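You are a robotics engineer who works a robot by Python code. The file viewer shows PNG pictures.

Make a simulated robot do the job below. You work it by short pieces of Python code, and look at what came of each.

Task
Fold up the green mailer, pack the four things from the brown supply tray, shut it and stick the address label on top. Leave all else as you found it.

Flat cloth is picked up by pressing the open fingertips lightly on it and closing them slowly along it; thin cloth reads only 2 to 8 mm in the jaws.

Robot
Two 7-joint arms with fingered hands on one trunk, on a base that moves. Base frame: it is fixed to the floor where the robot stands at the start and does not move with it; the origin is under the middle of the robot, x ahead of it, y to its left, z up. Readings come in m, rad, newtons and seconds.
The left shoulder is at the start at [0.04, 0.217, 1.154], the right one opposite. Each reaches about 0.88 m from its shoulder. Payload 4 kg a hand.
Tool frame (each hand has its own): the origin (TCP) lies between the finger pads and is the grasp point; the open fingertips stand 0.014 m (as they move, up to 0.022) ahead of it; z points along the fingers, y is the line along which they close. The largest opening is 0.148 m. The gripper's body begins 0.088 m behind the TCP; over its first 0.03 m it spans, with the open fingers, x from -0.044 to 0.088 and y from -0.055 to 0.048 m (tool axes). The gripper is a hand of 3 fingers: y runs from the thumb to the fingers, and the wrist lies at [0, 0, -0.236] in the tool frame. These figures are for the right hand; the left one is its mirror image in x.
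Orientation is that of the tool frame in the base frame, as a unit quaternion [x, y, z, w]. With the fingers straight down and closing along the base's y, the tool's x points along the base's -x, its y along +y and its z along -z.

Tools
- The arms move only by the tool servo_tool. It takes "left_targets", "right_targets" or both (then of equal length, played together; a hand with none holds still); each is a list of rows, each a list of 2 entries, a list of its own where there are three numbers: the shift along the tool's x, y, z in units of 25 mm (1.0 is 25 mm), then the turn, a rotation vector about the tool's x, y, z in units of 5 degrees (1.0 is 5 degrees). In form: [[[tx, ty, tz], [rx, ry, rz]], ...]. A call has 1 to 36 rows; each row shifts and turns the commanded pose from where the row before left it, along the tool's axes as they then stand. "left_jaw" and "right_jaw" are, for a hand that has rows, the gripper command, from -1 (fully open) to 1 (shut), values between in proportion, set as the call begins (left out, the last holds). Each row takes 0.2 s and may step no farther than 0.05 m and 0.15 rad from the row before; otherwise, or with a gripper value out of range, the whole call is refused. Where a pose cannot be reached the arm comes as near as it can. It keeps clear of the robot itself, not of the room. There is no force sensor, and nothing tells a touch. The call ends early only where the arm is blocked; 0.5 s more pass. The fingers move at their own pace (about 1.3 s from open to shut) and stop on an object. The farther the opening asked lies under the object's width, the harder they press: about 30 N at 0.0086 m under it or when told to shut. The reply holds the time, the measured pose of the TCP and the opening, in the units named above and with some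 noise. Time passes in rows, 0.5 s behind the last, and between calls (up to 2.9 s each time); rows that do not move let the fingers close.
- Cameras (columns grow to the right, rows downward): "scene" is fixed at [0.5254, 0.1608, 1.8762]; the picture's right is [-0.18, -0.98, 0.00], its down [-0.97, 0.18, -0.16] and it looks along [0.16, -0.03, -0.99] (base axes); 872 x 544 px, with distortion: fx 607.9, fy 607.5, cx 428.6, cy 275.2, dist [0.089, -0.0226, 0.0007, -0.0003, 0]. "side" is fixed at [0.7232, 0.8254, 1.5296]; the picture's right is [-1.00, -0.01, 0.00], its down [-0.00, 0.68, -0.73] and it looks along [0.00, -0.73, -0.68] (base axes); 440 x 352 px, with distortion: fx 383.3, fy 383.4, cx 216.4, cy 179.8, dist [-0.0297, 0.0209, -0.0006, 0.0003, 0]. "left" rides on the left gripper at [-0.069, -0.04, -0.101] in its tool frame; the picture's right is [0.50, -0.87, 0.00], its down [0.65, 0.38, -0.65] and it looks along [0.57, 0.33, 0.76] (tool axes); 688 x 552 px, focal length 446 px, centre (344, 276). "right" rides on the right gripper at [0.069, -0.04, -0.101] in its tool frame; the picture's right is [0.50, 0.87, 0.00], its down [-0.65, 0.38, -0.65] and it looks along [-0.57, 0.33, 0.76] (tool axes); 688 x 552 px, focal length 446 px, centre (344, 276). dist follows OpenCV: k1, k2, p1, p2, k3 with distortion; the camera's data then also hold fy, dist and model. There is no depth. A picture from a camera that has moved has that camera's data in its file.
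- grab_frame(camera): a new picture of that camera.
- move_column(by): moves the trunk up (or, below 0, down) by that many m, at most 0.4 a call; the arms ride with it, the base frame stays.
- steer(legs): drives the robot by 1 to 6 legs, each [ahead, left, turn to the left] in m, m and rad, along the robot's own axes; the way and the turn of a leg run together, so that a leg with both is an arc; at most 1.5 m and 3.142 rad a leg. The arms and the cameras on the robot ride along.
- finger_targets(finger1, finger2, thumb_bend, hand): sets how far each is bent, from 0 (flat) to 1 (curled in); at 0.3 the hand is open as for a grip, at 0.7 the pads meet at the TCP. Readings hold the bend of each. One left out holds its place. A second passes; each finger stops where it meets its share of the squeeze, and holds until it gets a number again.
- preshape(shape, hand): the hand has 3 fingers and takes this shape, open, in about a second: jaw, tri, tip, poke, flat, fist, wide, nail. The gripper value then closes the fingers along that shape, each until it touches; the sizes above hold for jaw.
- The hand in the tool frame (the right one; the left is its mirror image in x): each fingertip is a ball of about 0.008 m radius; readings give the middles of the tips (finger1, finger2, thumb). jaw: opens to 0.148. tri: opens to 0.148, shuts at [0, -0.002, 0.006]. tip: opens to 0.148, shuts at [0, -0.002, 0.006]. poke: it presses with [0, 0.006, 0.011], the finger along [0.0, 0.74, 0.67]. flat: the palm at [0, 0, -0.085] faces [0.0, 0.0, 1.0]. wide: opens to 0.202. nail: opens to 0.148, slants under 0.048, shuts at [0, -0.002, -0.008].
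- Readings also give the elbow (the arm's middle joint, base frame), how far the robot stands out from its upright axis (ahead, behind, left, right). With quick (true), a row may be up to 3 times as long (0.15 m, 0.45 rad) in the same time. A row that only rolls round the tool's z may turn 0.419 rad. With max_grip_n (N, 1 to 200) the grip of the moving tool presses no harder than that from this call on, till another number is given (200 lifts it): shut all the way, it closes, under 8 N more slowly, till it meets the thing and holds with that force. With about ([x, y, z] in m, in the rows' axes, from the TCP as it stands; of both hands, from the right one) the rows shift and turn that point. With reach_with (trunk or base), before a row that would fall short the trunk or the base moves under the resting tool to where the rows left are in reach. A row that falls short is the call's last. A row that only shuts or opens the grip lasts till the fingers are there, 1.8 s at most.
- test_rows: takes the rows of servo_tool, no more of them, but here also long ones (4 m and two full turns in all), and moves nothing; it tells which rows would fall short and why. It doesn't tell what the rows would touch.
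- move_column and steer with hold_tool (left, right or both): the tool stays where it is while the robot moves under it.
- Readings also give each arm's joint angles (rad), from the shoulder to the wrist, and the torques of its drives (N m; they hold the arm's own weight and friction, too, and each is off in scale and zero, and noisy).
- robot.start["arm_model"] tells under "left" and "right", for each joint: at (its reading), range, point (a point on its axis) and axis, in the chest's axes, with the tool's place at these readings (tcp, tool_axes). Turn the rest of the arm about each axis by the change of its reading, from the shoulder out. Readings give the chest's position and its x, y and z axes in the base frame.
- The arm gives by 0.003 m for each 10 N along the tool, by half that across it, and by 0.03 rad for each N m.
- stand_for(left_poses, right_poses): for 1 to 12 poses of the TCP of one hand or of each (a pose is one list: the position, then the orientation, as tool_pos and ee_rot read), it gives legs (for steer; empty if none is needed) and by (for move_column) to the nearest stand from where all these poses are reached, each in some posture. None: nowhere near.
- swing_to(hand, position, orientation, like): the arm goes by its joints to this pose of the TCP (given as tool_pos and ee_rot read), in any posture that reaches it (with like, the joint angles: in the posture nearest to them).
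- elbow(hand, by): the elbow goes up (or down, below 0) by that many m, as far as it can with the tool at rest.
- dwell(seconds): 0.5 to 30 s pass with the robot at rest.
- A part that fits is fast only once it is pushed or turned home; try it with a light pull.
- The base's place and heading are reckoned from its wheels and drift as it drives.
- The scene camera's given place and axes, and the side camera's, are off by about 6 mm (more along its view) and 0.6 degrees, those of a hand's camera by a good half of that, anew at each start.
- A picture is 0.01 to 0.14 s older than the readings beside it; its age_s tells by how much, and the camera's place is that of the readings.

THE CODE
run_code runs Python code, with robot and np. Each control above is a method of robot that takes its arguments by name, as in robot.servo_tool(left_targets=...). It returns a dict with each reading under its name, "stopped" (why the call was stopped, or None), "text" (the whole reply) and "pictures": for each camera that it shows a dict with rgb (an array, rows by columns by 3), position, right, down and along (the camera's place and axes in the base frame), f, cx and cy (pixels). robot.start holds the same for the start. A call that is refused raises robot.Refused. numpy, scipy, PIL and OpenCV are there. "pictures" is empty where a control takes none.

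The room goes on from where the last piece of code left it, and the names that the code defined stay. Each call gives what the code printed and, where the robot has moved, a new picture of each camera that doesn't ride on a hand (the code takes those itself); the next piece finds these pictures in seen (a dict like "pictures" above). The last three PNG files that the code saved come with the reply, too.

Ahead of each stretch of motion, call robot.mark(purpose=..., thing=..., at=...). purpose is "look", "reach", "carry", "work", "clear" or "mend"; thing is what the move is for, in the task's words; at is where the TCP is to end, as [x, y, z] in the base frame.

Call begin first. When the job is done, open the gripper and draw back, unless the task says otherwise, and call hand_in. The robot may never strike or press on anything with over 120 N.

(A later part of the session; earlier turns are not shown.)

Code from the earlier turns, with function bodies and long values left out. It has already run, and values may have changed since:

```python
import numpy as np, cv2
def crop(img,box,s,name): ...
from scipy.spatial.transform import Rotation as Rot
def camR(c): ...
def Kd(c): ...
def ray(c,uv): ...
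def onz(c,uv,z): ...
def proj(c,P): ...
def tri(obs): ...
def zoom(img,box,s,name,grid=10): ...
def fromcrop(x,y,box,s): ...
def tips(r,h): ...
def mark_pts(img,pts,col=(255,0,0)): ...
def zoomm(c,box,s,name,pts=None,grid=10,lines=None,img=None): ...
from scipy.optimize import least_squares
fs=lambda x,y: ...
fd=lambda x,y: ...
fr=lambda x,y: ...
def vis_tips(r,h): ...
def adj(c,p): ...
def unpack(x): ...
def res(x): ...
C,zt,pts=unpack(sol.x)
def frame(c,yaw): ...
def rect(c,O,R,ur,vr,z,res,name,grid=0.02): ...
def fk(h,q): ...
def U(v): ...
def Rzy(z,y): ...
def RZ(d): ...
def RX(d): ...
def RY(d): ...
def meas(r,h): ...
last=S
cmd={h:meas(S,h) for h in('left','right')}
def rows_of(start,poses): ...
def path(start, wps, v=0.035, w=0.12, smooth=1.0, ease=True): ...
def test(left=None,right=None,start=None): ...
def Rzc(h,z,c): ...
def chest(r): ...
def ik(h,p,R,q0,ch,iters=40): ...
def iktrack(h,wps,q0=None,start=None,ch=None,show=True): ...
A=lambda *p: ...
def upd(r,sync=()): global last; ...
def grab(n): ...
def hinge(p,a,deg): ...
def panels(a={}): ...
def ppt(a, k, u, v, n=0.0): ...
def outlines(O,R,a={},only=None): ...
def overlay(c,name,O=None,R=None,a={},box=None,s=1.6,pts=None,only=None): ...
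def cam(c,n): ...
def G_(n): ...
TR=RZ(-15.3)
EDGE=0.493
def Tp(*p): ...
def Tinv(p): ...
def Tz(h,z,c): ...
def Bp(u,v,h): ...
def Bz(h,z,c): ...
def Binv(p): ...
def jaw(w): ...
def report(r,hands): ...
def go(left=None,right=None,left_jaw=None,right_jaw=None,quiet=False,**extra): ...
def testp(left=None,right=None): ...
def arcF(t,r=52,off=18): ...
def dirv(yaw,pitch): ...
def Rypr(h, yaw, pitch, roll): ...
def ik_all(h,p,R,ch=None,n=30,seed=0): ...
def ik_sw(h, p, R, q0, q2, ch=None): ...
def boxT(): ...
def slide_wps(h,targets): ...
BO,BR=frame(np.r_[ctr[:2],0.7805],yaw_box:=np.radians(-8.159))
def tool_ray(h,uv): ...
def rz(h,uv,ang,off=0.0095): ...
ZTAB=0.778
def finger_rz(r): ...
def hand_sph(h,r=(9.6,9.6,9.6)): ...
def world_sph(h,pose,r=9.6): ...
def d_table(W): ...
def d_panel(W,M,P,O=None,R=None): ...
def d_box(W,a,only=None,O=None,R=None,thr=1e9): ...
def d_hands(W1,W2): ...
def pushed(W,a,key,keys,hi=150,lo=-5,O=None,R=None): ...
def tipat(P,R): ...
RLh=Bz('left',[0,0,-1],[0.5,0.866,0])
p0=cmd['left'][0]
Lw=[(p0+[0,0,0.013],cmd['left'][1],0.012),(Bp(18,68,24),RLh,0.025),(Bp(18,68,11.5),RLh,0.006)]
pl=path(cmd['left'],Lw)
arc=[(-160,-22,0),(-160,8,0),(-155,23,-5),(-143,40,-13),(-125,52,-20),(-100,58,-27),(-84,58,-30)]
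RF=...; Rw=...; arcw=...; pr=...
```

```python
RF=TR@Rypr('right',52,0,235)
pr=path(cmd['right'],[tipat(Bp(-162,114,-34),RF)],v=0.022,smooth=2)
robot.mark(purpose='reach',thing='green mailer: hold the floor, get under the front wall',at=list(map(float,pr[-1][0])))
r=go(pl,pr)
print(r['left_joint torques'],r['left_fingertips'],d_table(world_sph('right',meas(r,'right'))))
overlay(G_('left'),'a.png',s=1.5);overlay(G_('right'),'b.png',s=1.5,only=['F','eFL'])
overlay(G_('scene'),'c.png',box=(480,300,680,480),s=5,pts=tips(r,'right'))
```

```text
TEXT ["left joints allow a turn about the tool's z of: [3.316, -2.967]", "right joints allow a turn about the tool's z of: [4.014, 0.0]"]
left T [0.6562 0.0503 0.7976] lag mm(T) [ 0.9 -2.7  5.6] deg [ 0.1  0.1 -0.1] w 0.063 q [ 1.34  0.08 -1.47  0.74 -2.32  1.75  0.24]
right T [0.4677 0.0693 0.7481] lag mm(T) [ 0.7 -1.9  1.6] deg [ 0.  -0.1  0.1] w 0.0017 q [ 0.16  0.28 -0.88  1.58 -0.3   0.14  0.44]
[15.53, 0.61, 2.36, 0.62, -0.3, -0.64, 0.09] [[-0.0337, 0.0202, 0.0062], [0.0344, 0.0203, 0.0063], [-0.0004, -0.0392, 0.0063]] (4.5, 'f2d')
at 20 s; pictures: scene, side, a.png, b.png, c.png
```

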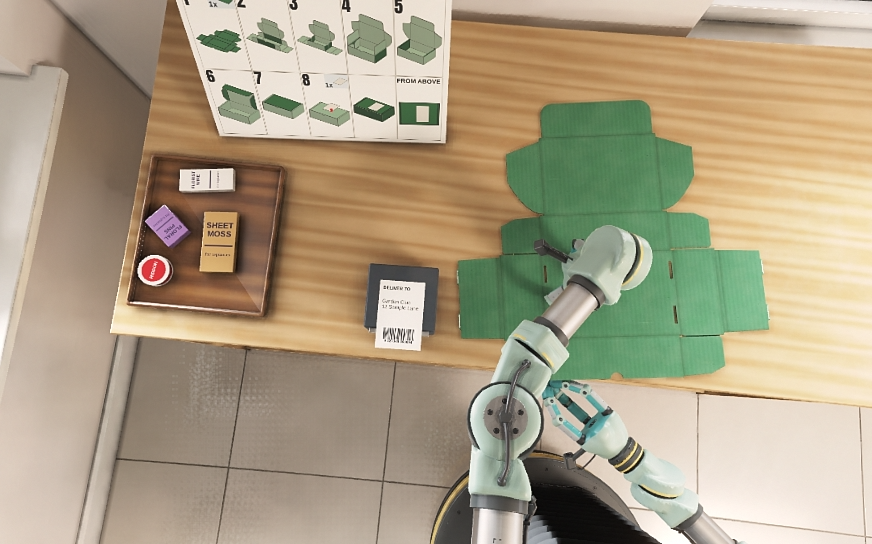

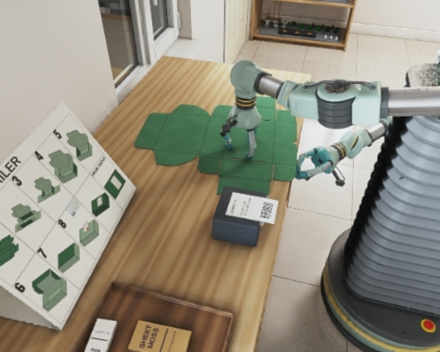

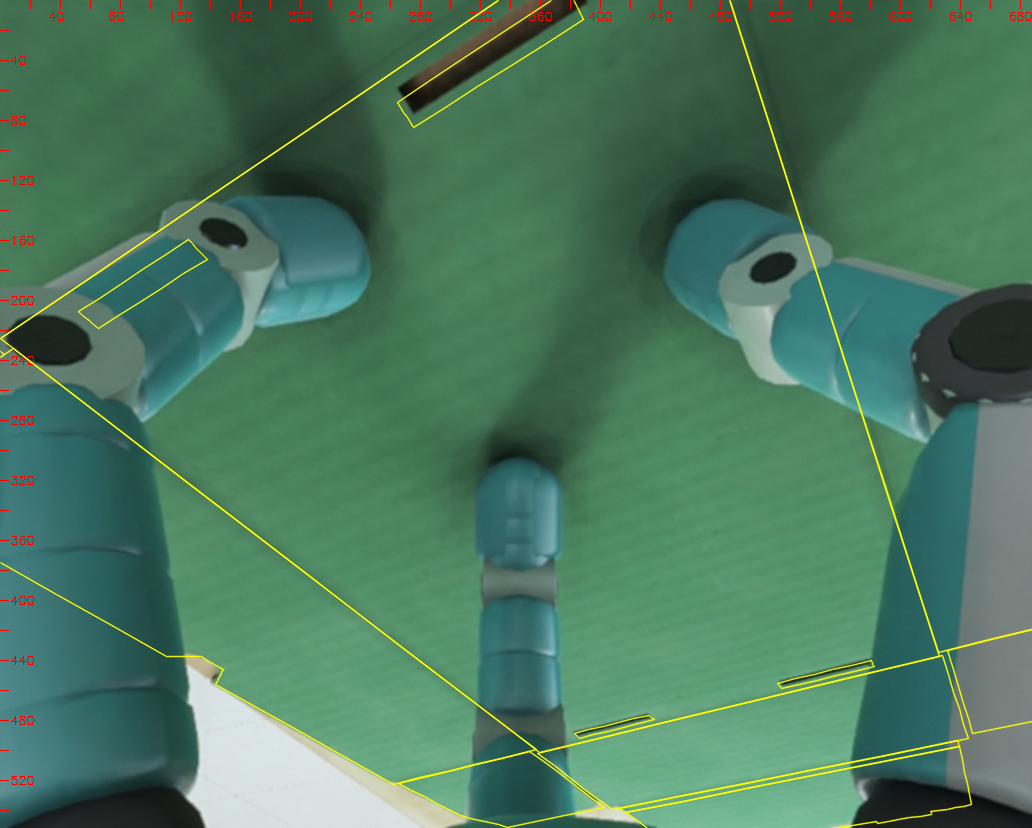

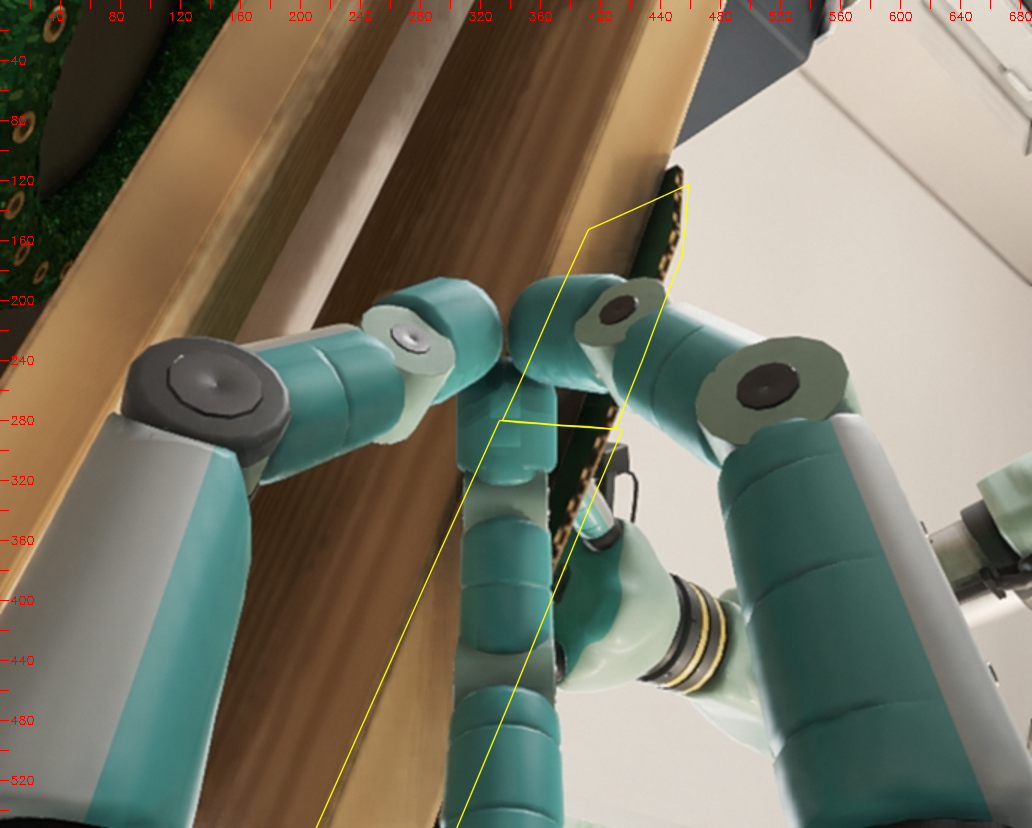

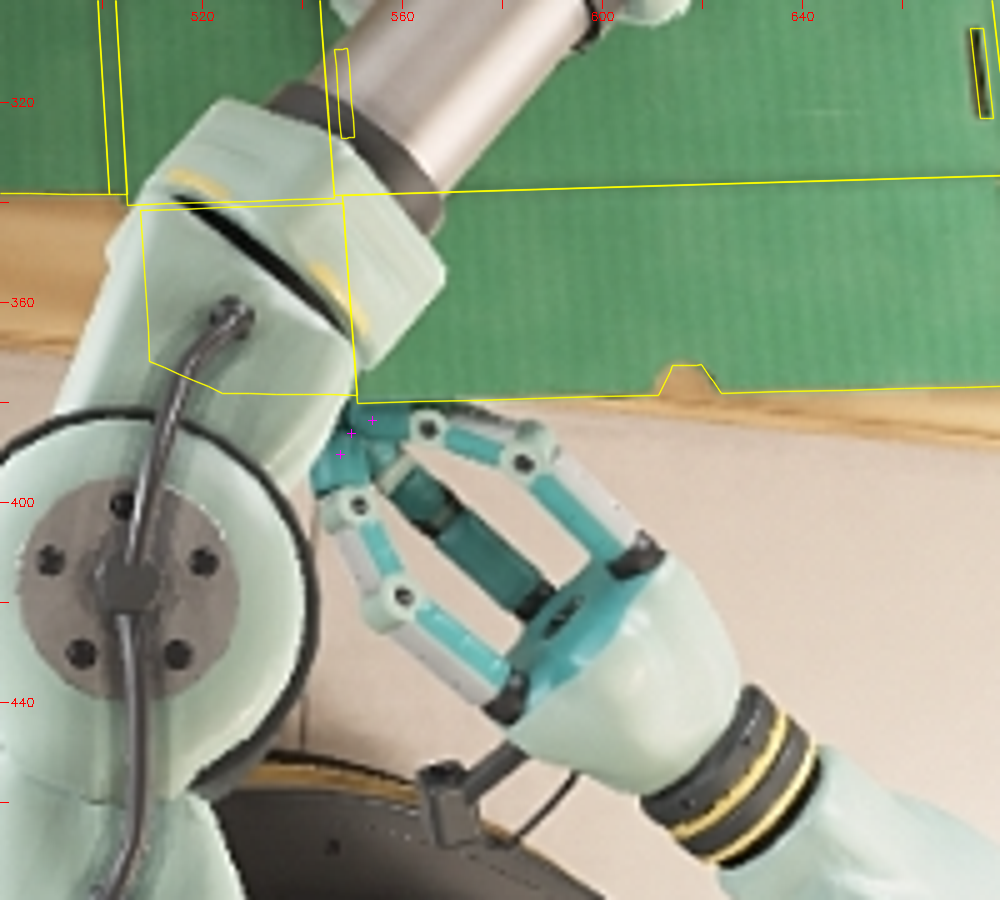

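```python
arc=[(-160,114,-20,0),(-160,114,6,0),(-155,112,22,-5),(-143,107,40,-12),(-125,100,52,-18),(-100,93,58,-24),(-84,90,58,-26)]
arcw=[tipat(Bp(u,v,h),TR@Rypr('right',52+(i>1)*i,pit,235)) for i,(u,v,h,pit) in enumerate(arc)]
pr=path(cmd['right'],arcw,v=0.011,w=0.06,smooth=1.5)
t=testp(None,pr);print(len(pr),t)
print(min(d_table(world_sph('right',p)) for p in pr),pushed(world_sph('right',pr[-1]),{},'F',['F','eFL','eFR']))
if t.startswith('every'):
    robot.mark(purpose='work',thing='green mailer: fold the front wall up',at=list(map(float,pr[-1][0])))
    r=go(right=pr);report(r,['left'])
    a=pushed(world_sph('right',meas(r,'right')),{},'F',['F','eFL','eFR']);print(a)
    ANG={'F':a[0]}
    overlay(G_('left'),'a.png',a=ANG,s=1.3);overlay(G_('right'),'b.png',a=ANG,s=1.3,only=['F','eFL'])
    overlay(G_('scene'),'c.png',a=ANG,box=(480,220,780,420),s=4)
```

```text
15 every row is in reach
(3.2, 'f2d') (102.0, 'F', 'f2d')
TEXT ["right joints allow a turn about the tool's z of: [3.142, -5.585]"]
right T [0.5463 0.0577 0.8441] lag mm(T) [-1.9  0.5  2.8] deg [0.2 0.  0. ] w 0.0028 q [ 0.95  0.49 -1.41  1.85  0.62 -0.62  0.68]
left T [0.6577 0.0515 0.7979] lag mm(T) [ 2.4 -1.5  5.9] deg [-0.1  0.2 -0.3] w 0.0617 q [ 1.34  0.09 -1.47  0.74 -2.32  1.75  0.24]
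(100.0, 'F', 'f2d')
at 24 s; pictures: scene, side, a.png, b.png, c.png
```

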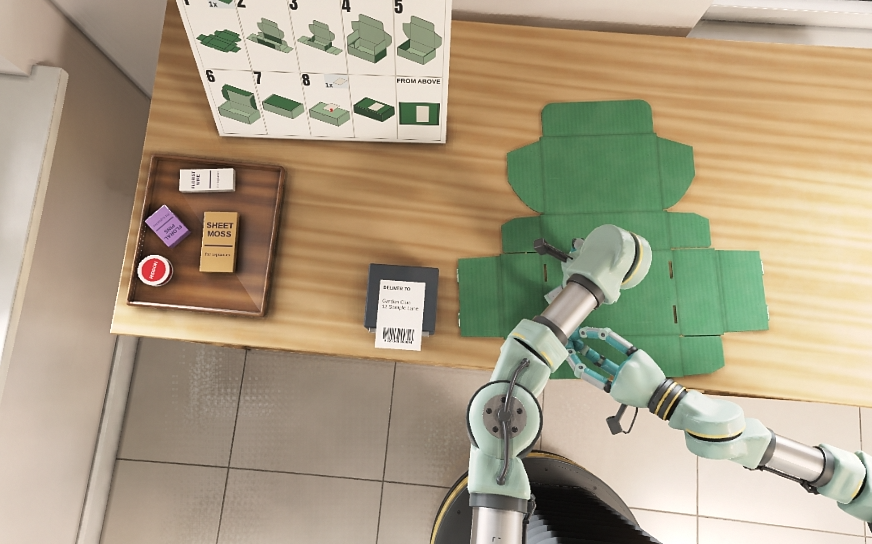

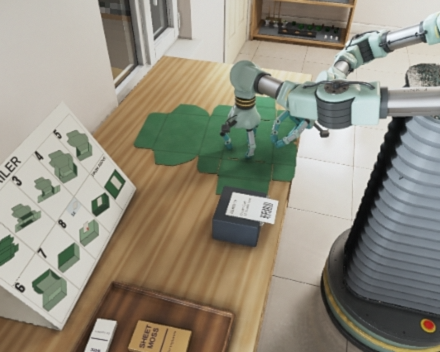

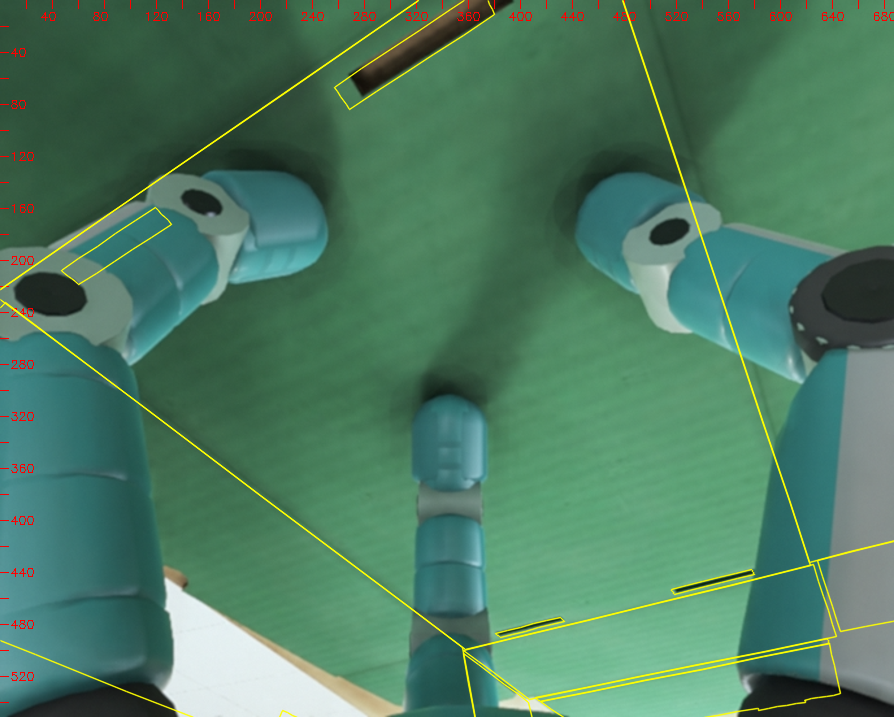

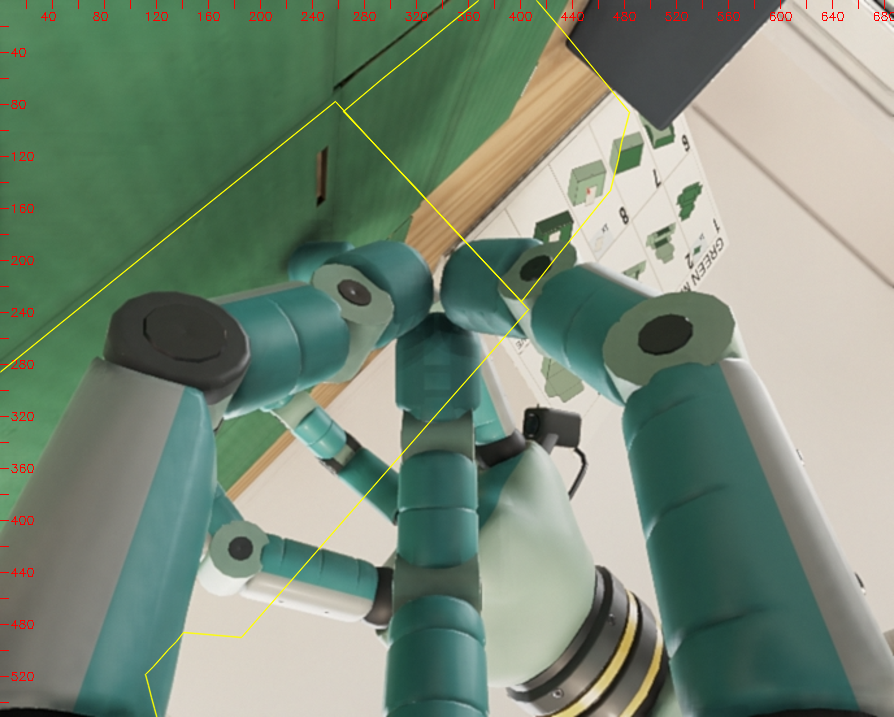

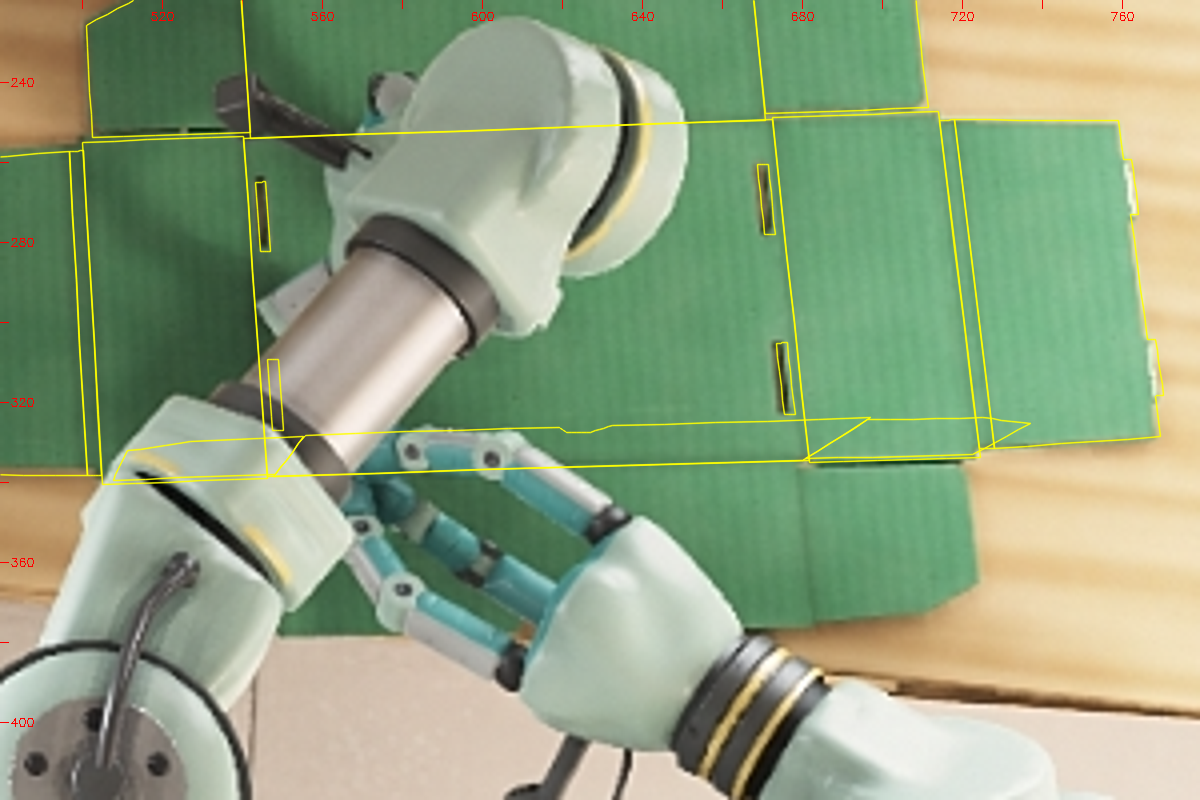

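```python
RF=TR@Rypr('right',50,-5,225)
Rw=[(Tp(0.47,0.0,0.835),TR@Rypr('right',55,-20,232)),(Tp(0.435,-0.04,0.79),TR@Rypr('right',52,-12,228)),(Tp(0.43,-0.055,0.705),RF)]
pr=path(cmd['right'],Rw,v=0.028,smooth=1.5)
Lw=[(Bp(18,68,22),RLh,0.008),(Bp(0,40,24),RLh,0.006),(Bp(0,40,10),RLh,0.005)]
pl=path(cmd['left'],Lw)
t=testp(pl,pr);print(len(pl),len(pr),t,min(d_table(world_sph('right',p)) for p in pr))
if t.startswith('every'):
    robot.mark(purpose='mend',thing='green mailer: press it with the open finger pads',at=list(map(float,pl[-1][0])))
    r=go(pl,pr,left_jaw=-1)
    print(r['left_joint torques'],r['left_fingertips'],r['left_bend'])
    ANG={}
    cl2=grab('left');overlay(cam(cl2,'left'),'a.png',s=1.5)
```

```text
11 11 every row is in reach (27.8, 'thm')
TEXT ["left joints allow a turn about the tool's z of: [3.316, -2.793]", "right joints allow a turn about the tool's z of: [4.189, -4.014]"]
left T [0.642  0.0211 0.7944] lag mm(T) [ 1.  -1.8  3.9] deg [-0.1 -0.1 -0.1] w 0.1471 q [ 1.33  0.06 -1.48  0.81 -2.34  1.75  0.33]
right T [ 0.4303 -0.0555  0.7073] lag mm(T) [ 0.3 -0.5  2.3] deg [ 0.2 -0.1 -0.2] w 0.0028 q [-0.02  0.52 -0.75  1.68 -0.4   0.26  0.35]
[17.66, -0.55, 2.62, 1.22, -0.04, -0.21, 0.07] [[-0.0729, 0.0406, 0.005], [0.0722, 0.0429, 0.0054], [0.0004, -0.0819, 0.0067]] [0.3, 0.29, 0.3]
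at 27 s; pictures: scene, side, a.png
```

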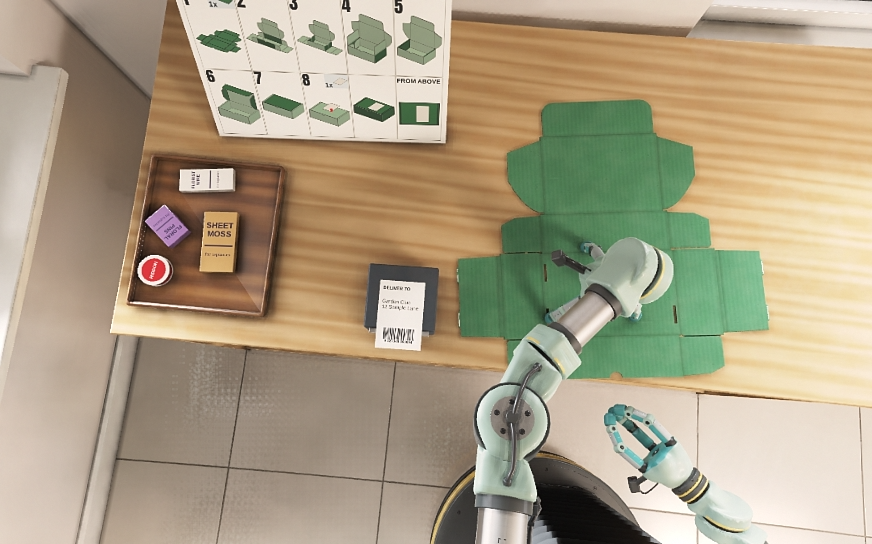

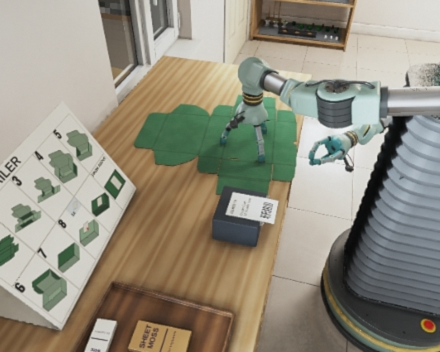

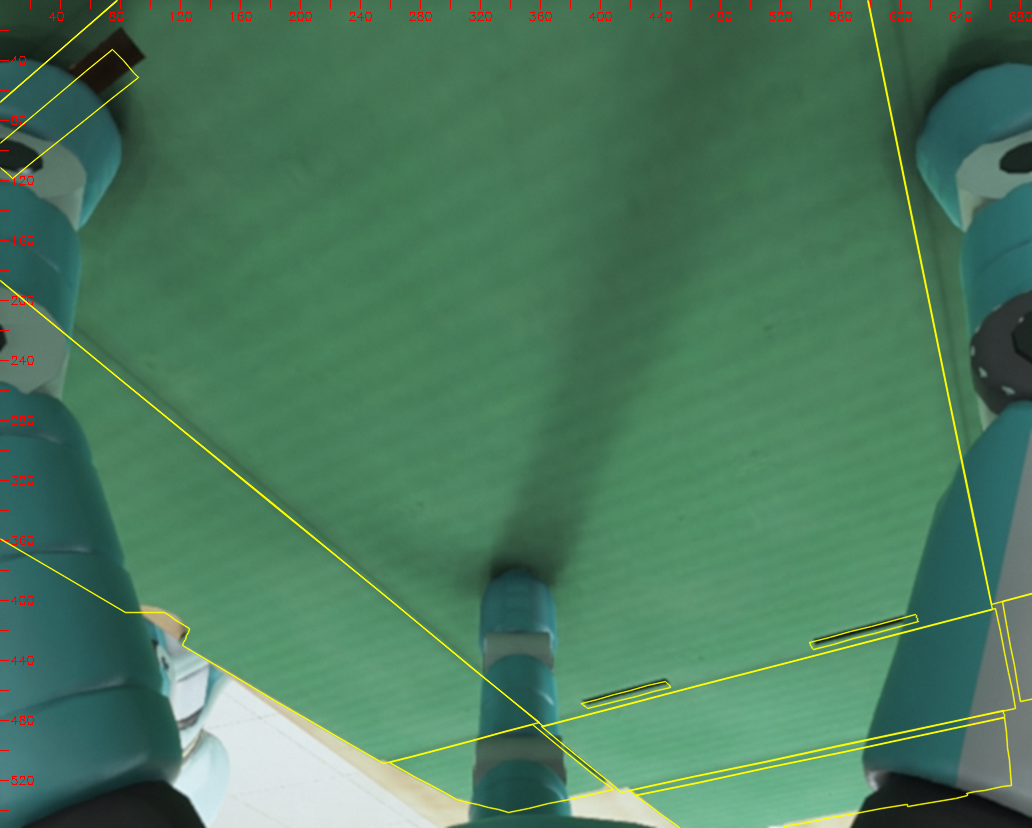

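```python
BO[2]=0.781
wps,O,Q=slide_wps('left',[(0.583,-0.03,0)])
wps=[(cmd['left'][0]-[0,0,0.001],cmd['left'][1])]+[(p-[0,0,0.001],R) for p,R in wps]
robot.mark(purpose='work',thing='green mailer: slide its front wall over the table edge',at=list(map(float,wps[-1][0])))
r=go(left=path(cmd['left'],wps,v=0.011,smooth=2))
print(r['left_joint torques'],r['left_fingertips'])
overlay(G_('left'),'a.png',O,Q,s=1.3)
overlay(G_('scene'),'b.png',O,Q,box=(420,100,872,520),s=2.6)
```

```text
TEXT ["left joints allow a turn about the tool's z of: [3.665, -2.793]"]
left T [0.586  0.0086 0.795 ] lag mm(T) [ 3.  -1.4  5.5] deg [-0.2 -0.   0.3] w 0.1479 q [ 1.3   0.18 -1.49  1.19 -2.4   1.81  0.45]
[13.51, -0.51, 1.69, 2.01, 0.98, 0.85, -0.05] [[-0.0714, 0.0418, 0.0064], [0.0713, 0.0399, 0.0055], [0.0007, -0.0832, 0.0059]]
at 29 s; pictures: scene, side, a.png, b.png
```

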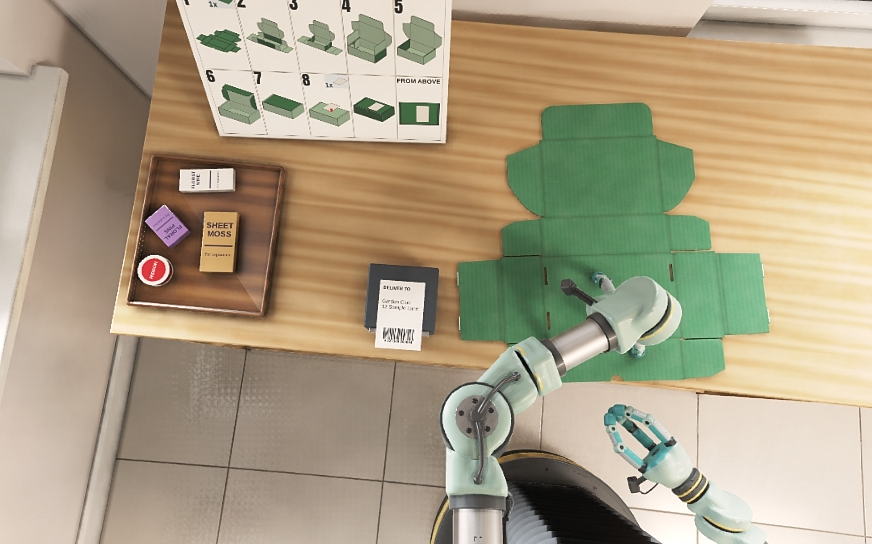

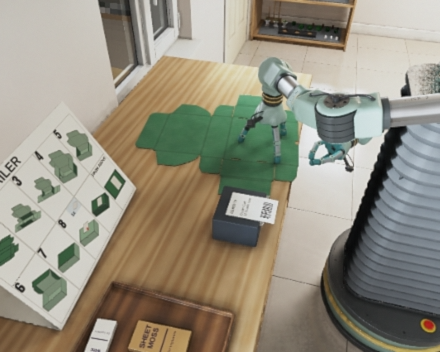

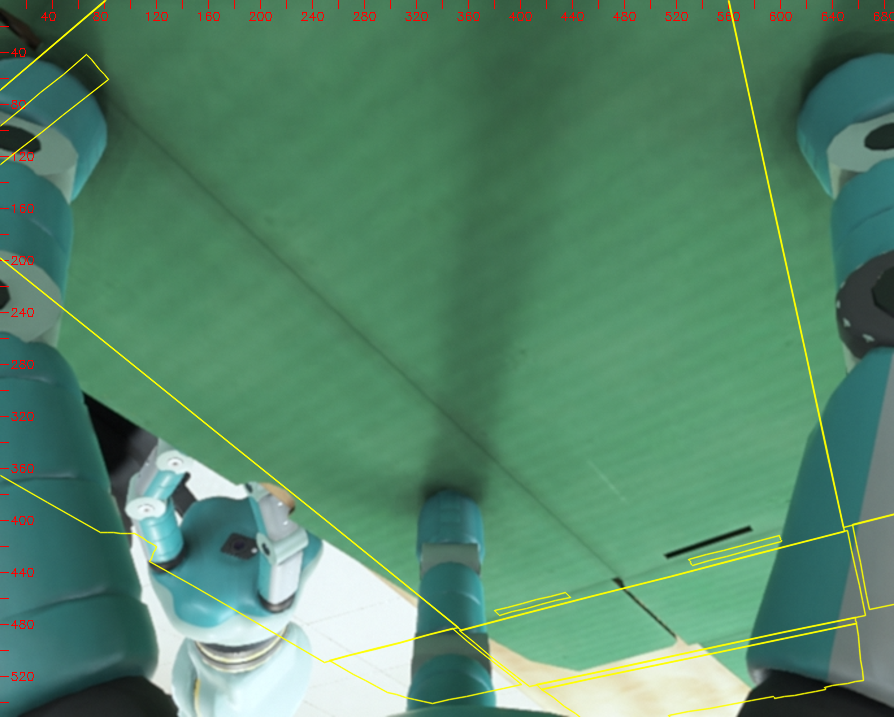

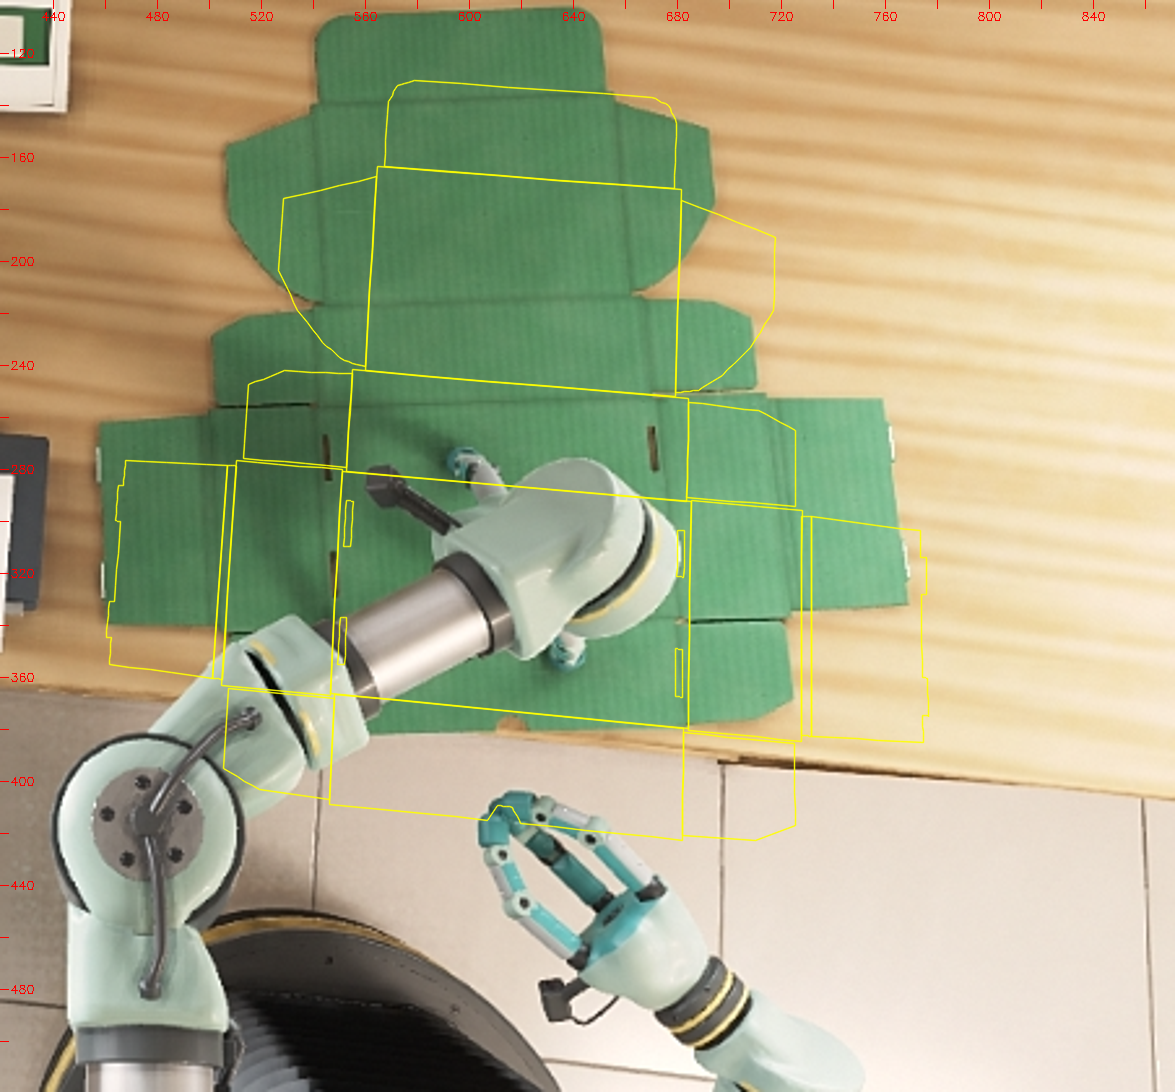

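```python
from scipy import ndimage as ndi
def green(img):
    f=img.astype(float)+4;g=f[...,1]/f[...,0];b=f[...,1]/f[...,2]
    return np.minimum((g-1.08)/0.25,(b-1.12)/0.1)
def sdf_green(img,s=3):
    g=cv2.resize(green(img),None,fx=s,fy=s,interpolation=cv2.INTER_LINEAR)>0
    g=ndi.binary_opening(g,iterations=2)
    return (ndi.distance_transform_edt(~g)-ndi.distance_transform_edt(g))/s,s
def sil_points(c,O,R,a,only=None):
    # points on the model's silhouette as (panel, flat u, v)
    pn={k:v for k,v in panels(a).items() if not k.startswith('slot')};s=3;h,w=c['rgb'].shape[:2];m=np.zeros((h*s,w*s),np.uint8);allp=[]
    for k,(M,P) in pn.items():
        P=np.array(P+P[:1],float);pp=np.vstack([np.linspace(P[i],P[i+1],max(2,int(np.linalg.norm(P[i+1]-P[i])/6)))[:-1] for i in range(len(P)-1)])
        W=O+(np.c_[pp/1000,np.zeros(len(pp)),np.ones(len(pp))]@M.T)[:,:3]@R.T;q=(proj(c,W)+.5)*s-.5
        cv2.fillPoly(m,[np.round(q).astype(np.int32)],1);allp.append((k,pp,q))
    m=ndi.binary_closing(m,iterations=5);dt=ndi.distance_transform_edt(m);out={}
    for k,pp,q in allp:
        if only and k not in only: continue
        qi=np.round(q).astype(int);ok=(qi[:,0]>3)&(qi[:,0]<w*s-3)&(qi[:,1]>3)&(qi[:,1]<h*s-3);ok[ok]=dt[qi[ok,1],qi[ok,0]]<2.1
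        if ok.any(): out[k]=pp[ok]
    return out
def fit_box(cs,O,R,a,free=(),pose=True,only=None,rounds=3):
    a=dict(a);SD=[sdf_green(c['rgb']) for c in cs]
    for it in range(rounds):
        SP=[sil_points(c,O,R,a,only) for c in cs]
        def un(x): return O+np.r_[x[:2],0]/1000*pose,RZ(x[2]*pose)@R,{**a,**{k:a.get(k,0)+x[3+i] for i,k in enumerate(free)}}
        def f(x):
            o,q,aa=un(x);pn=panels(aa);r=[x*0.02]
            for c,(sd,s),sp in zip(cs,SD,SP):
                W=np.vstack([o+(np.c_[pp/1000,np.zeros(len(pp)),np.ones(len(pp))]@pn[k][0].T)[:,:3]@q.T for k,pp in sp.items()])
                uv=(proj(c,W)+.5)*s-.5;r.append(ndi.map_coordinates(sd,[uv[:,1],uv[:,0]],order=1,mode='nearest'))
            return np.concatenate(r)
        so=least_squares(f,np.zeros(3+len(free)),loss='cauchy',f_scale=[3,1,0.6][min(it,2)],diff_step=None,jac=lambda x:np.array([(f(x+e*0.3)-f(x-e*0.3))/0.6 for e in np.eye(len(x))]).T)
        O,R,a=un(so.x)
    print('fit: inliers %.2f'%np.mean(abs(so.fun)<0.8),'pose',np.round(Tinv(O),4),round(float(np.degrees(Rot.from_matrix(TR.T@R).as_rotvec()[2])),2),{k:round(float(a[k]),1) for k in free})
    return O,R,a
fit_box([C['scene']],BO,BR,{})
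cs=G_('scene');BO,BR,_=fit_box([cs],BO,BR,{})
print(Tinv(Bp(-150,116,0)),Tinv(Bp(-145,163,0)),Tinv(Bp(-150,0,0)))
overlay(cs,'a.png',box=(420,80,800,420),s=3)
```

```text
fit: inliers 0.75 pose [ 0.6458 -0.0156  0.781 ] 7.1 {}
fit: inliers 0.73 pose [ 0.6413 -0.0163  0.781 ] 6.88 {}
[0.4784 0.0809 0.781 ] [0.4778 0.1282 0.781 ] [ 0.4923 -0.0342  0.781 ]
at 29 s; pictures: a.png
```

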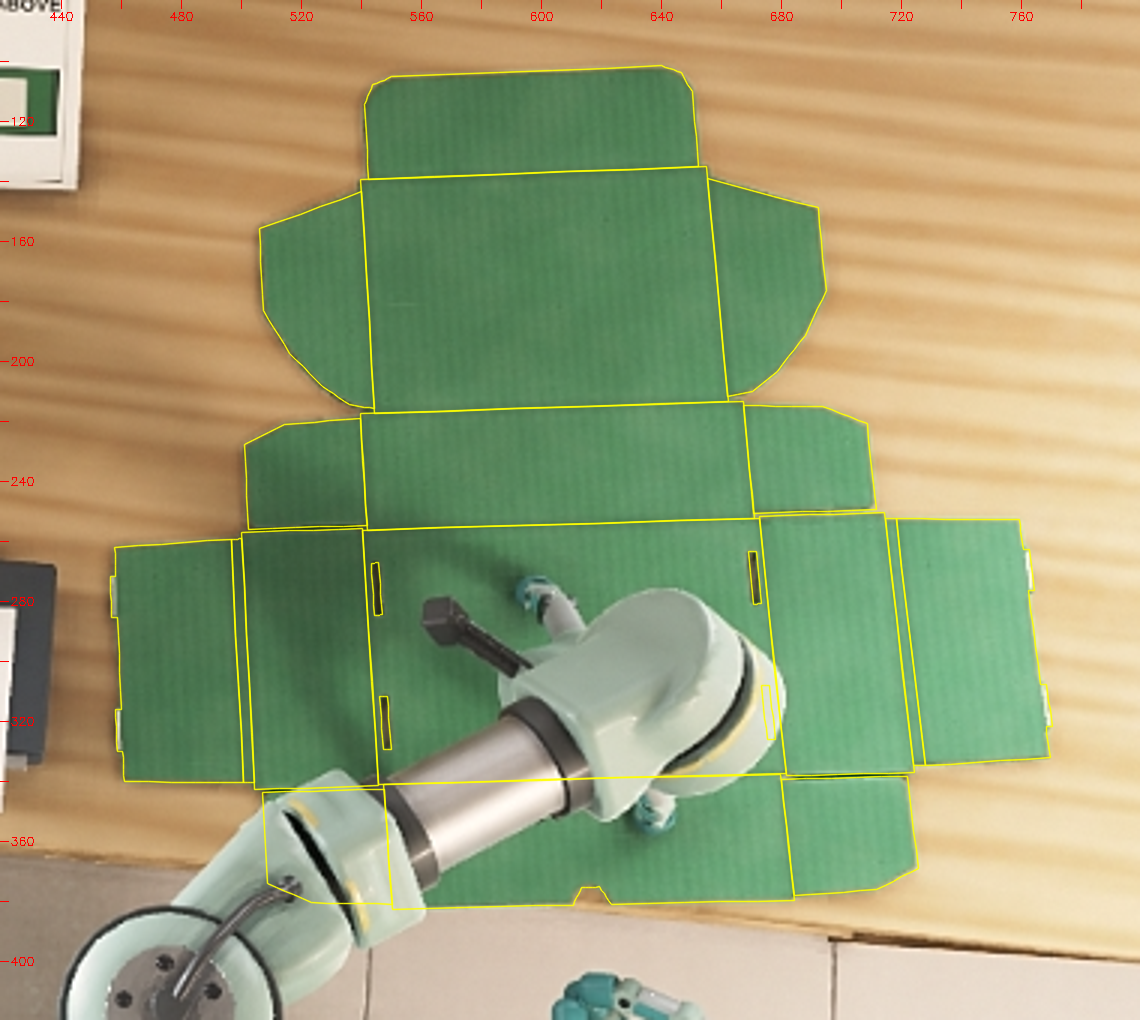

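```python
EDGE=0.494
def ftip(h,i,r):
    s=1 if h=='right' else -1;a=np.radians((30,150,270)[i]);return np.array([s*np.cos(a)*r,np.sin(a)*r,6])/1000
def fat(h,i,r,P,R): return (np.array(P)-R@ftip(h,i,r),R)
RAD=(14,82,14)
arc=[(-147,108,-20,-4,188),(-146,108,2,-4,192),(-141,106,13,-7,203),(-134,103,25,-10,215),(-122,100,40,-13,230),(-105,96,51,-16,243),(-88,92,57,-18,252),(-76,90,58,-18,256)]
for yaw in(45,52):
    arcw=[fat('right',1,82,Bp(u,v,h),TR@Rypr('right',yaw+i*(52-yaw)/7,pit,ro)) for i,(u,v,h,pit,ro) in enumerate(arc)]
    pre=path(cmd['right'],[fat('right',1,82,Bp(-165,60,-28),arcw[0][1]),arcw[0]],v=0.025)
    pr=path(arcw[0],arcw[1:],v=0.011,w=0.1,smooth=1.0)
    print(yaw,len(pre),len(pr),testp(None,pre+pr))
    print([d_table(world_sph('right',p,RAD)) for p in pre+pr])
    print([pushed(world_sph('right',p,RAD),{},'F',['F','eFL','eFR']) for p in arcw])
RLh=Bz('left',[0,0,-1],[0.5,0.866,0])
Lw=[(cmd['left'][0]+[0,0,0.013],cmd['left'][1],0.012),(Bp(12,55,24),RLh,0.014),(Bp(12,55,10),RLh,0.005)]
pl=path(cmd['left'],Lw);print(len(pl),testp(pl),d_box(world_sph('left',pl[-1],55),{'F':120},['F','eFL']),d_hands(world_sph('left',pl[-1],55),world_sph('right',arcw[-1],RAD)))
```

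```text
45 9 17 every row is in reach
[(2.1, 'f2d'), (3.5, 'f2d'), (5.3, 'f2d'), (7.4, 'f2d'), (9.9, 'f2d'), (12.1, 'f2d'), (9.2, 'f2d'), (3.7, 'f2d'), (1.1, 'f2d'), (0.9, 'f2d'), (0.4, 'f2d'), (1.6, 'f2d'), (4.3, 'f2d'), (8.1, 'f2d'), (13.0, 'f2d'), (17.8, 'f2d'), (23.1, 'f2d'), (28.2, 'f2d'), (30.4, 'thd'), (28.9, 'thd'), (26.4, 'thd'), (23.7, 'thd'), (20.8, 'thd'), (20.1, 'thd'), (19.9, 'thd'), (20.4, 'thd')]
[None, (13.0, 'F', 'f2d'), (24.0, 'F', 'f2d'), (37.0, 'F', 'f2d'), (55.0, 'F', 'f2d'), (74.0, 'F', 'f2d'), (92.0, 'F', 'f2d'), (103.0, 'F', 'f2d')]
52 9 17 every row is in reach
[(1.9, 'f2d'), (3.1, 'f2d'), (4.8, 'f2d'), (6.9, 'f2d'), (9.5, 'f2d'), (12.1, 'f2d'), (9.3, 'f2d'), (3.8, 'f2d'), (1.2, 'f2d'), (0.9, 'f2d'), (0.5, 'f2d'), (1.7, 'f2d'), (4.4, 'f2d'), (8.2, 'f2d'), (13.2, 'f2d'), (18.0, 'f2d'), (23.4, 'f2d'), (28.4, 'f2d'), (31.8, 'thd'), (30.1, 'thd'), (27.6, 'thd'), (24.7, 'thd'), (21.6, 'thd'), (20.7, 'thd'), (20.0, 'thd'), (20.4, 'thd')]
[None, (13.0, 'F', 'f2d'), (24.0, 'F', 'f2d'), (37.0, 'F', 'f2d'), (55.0, 'F', 'f2d'), (74.0, 'F', 'f2d'), (92.0, 'F', 'f2d'), (103.0, 'F', 'f2d')]
10 every row is in reach {'F': (10.7, 'f1m'), 'eFL': (12.2, 'f1m')} (39, 'f1m', 'f2d')
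at 29 s; pictures: scene, side
```

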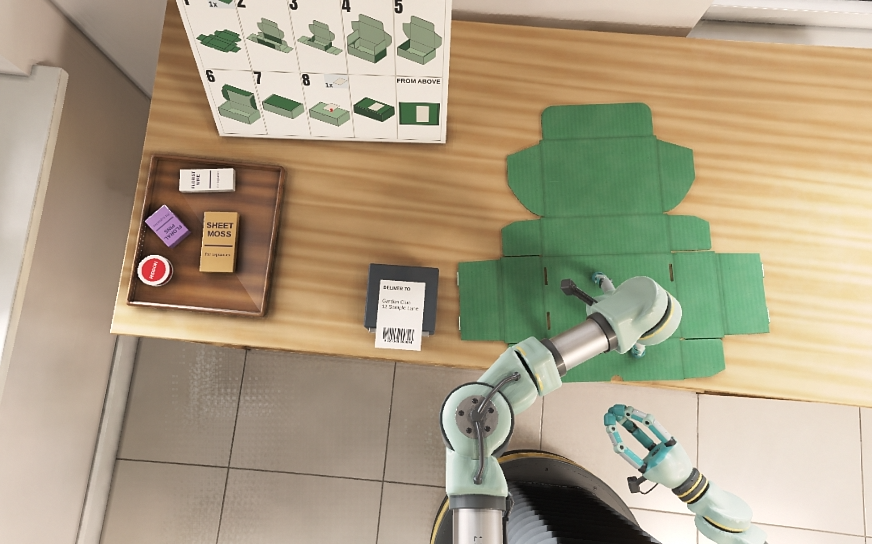

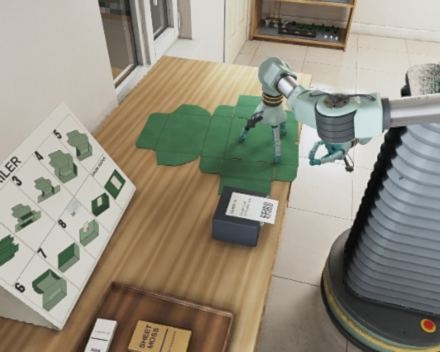

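```python
arcw=[fat('right',1,82,Bp(u,v,h),TR@Rypr('right',45+i,pit,ro)) for i,(u,v,h,pit,ro) in enumerate(arc)]
pre=path(cmd['right'],[fat('right',1,82,Bp(-158,104,-26),arcw[0][1])],v=0.02,smooth=1.5)
print(testp(pl,pre))
robot.mark(purpose='reach',thing='green mailer: hold the floor, get under the front wall',at=list(map(float,arcw[0][0])))
r=go(pl,pre,left_jaw=jaw(0.094))
r=upd(robot.finger_targets(finger2=0.3,hand='right'))
report(r,['left','right']);print(r['left_joint torques'],r['right_fingertips'],r['right_bend'],Binv(tips(r,'right')[1]),r['left_fingertips'])
overlay(G_('right'),'b.png',s=1.5,only=['F','eFL'],pts=tips(r,'right'))
overlay(G_('scene'),'c.png',box=(480,300,680,480),s=5,pts=tips(r,'right'))
```

```text
every row is in reach
TEXT ["left joints allow a turn about the tool's z of: [3.316, -2.793]", "right joints allow a turn about the tool's z of: [5.061, 0.0]"]
left T [0.6488 0.0387 0.7982] lag mm(T) [ 2.2 -1.1  7.2] deg [-0.2  0.5 -0.2] w 0.0939 q [ 1.34  0.08 -1.47  0.77 -2.33  1.76  0.26]
right T [0.4573 0.0665 0.6752] lag mm(T) [ 1.6 -1.4  0.8] deg [ 0.1  0.1 -0.1] w 0.0028 q [ 0.3   0.31 -1.3   1.4   1.2   0.52 -1.89]
left T [0.6489 0.0389 0.798 ] lag mm(T) [ 2.3 -0.8  7. ] deg [ 0.   0.4 -0.2] w 0.094 q [ 1.34  0.08 -1.47  0.77 -2.33  1.76  0.26]
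right T [0.4572 0.0666 0.6752] lag mm(T) [ 1.6 -1.3  0.8] deg [ 0.1  0.1 -0.1] w 0.0019 q [ 0.3   0.31 -1.3   1.4   1.2   0.52 -1.89]
[15.27, -0.63, 1.92, 1.13, -0.03, -0.36, 0.14] [[0.0085, 0.005, 0.0061], [-0.0669, 0.0378, 0.0082], [-0.0008, -0.0098, 0.0059]] [0.69, 0.33, 0.69] [-155.0512  103.5449  -30.5885] [[-0.047, 0.028, 0.0058], [0.0481, 0.028, 0.0066], [0.0002, -0.055, 0.0064]]
at 36 s; pictures: scene, side, b.png, c.png
```

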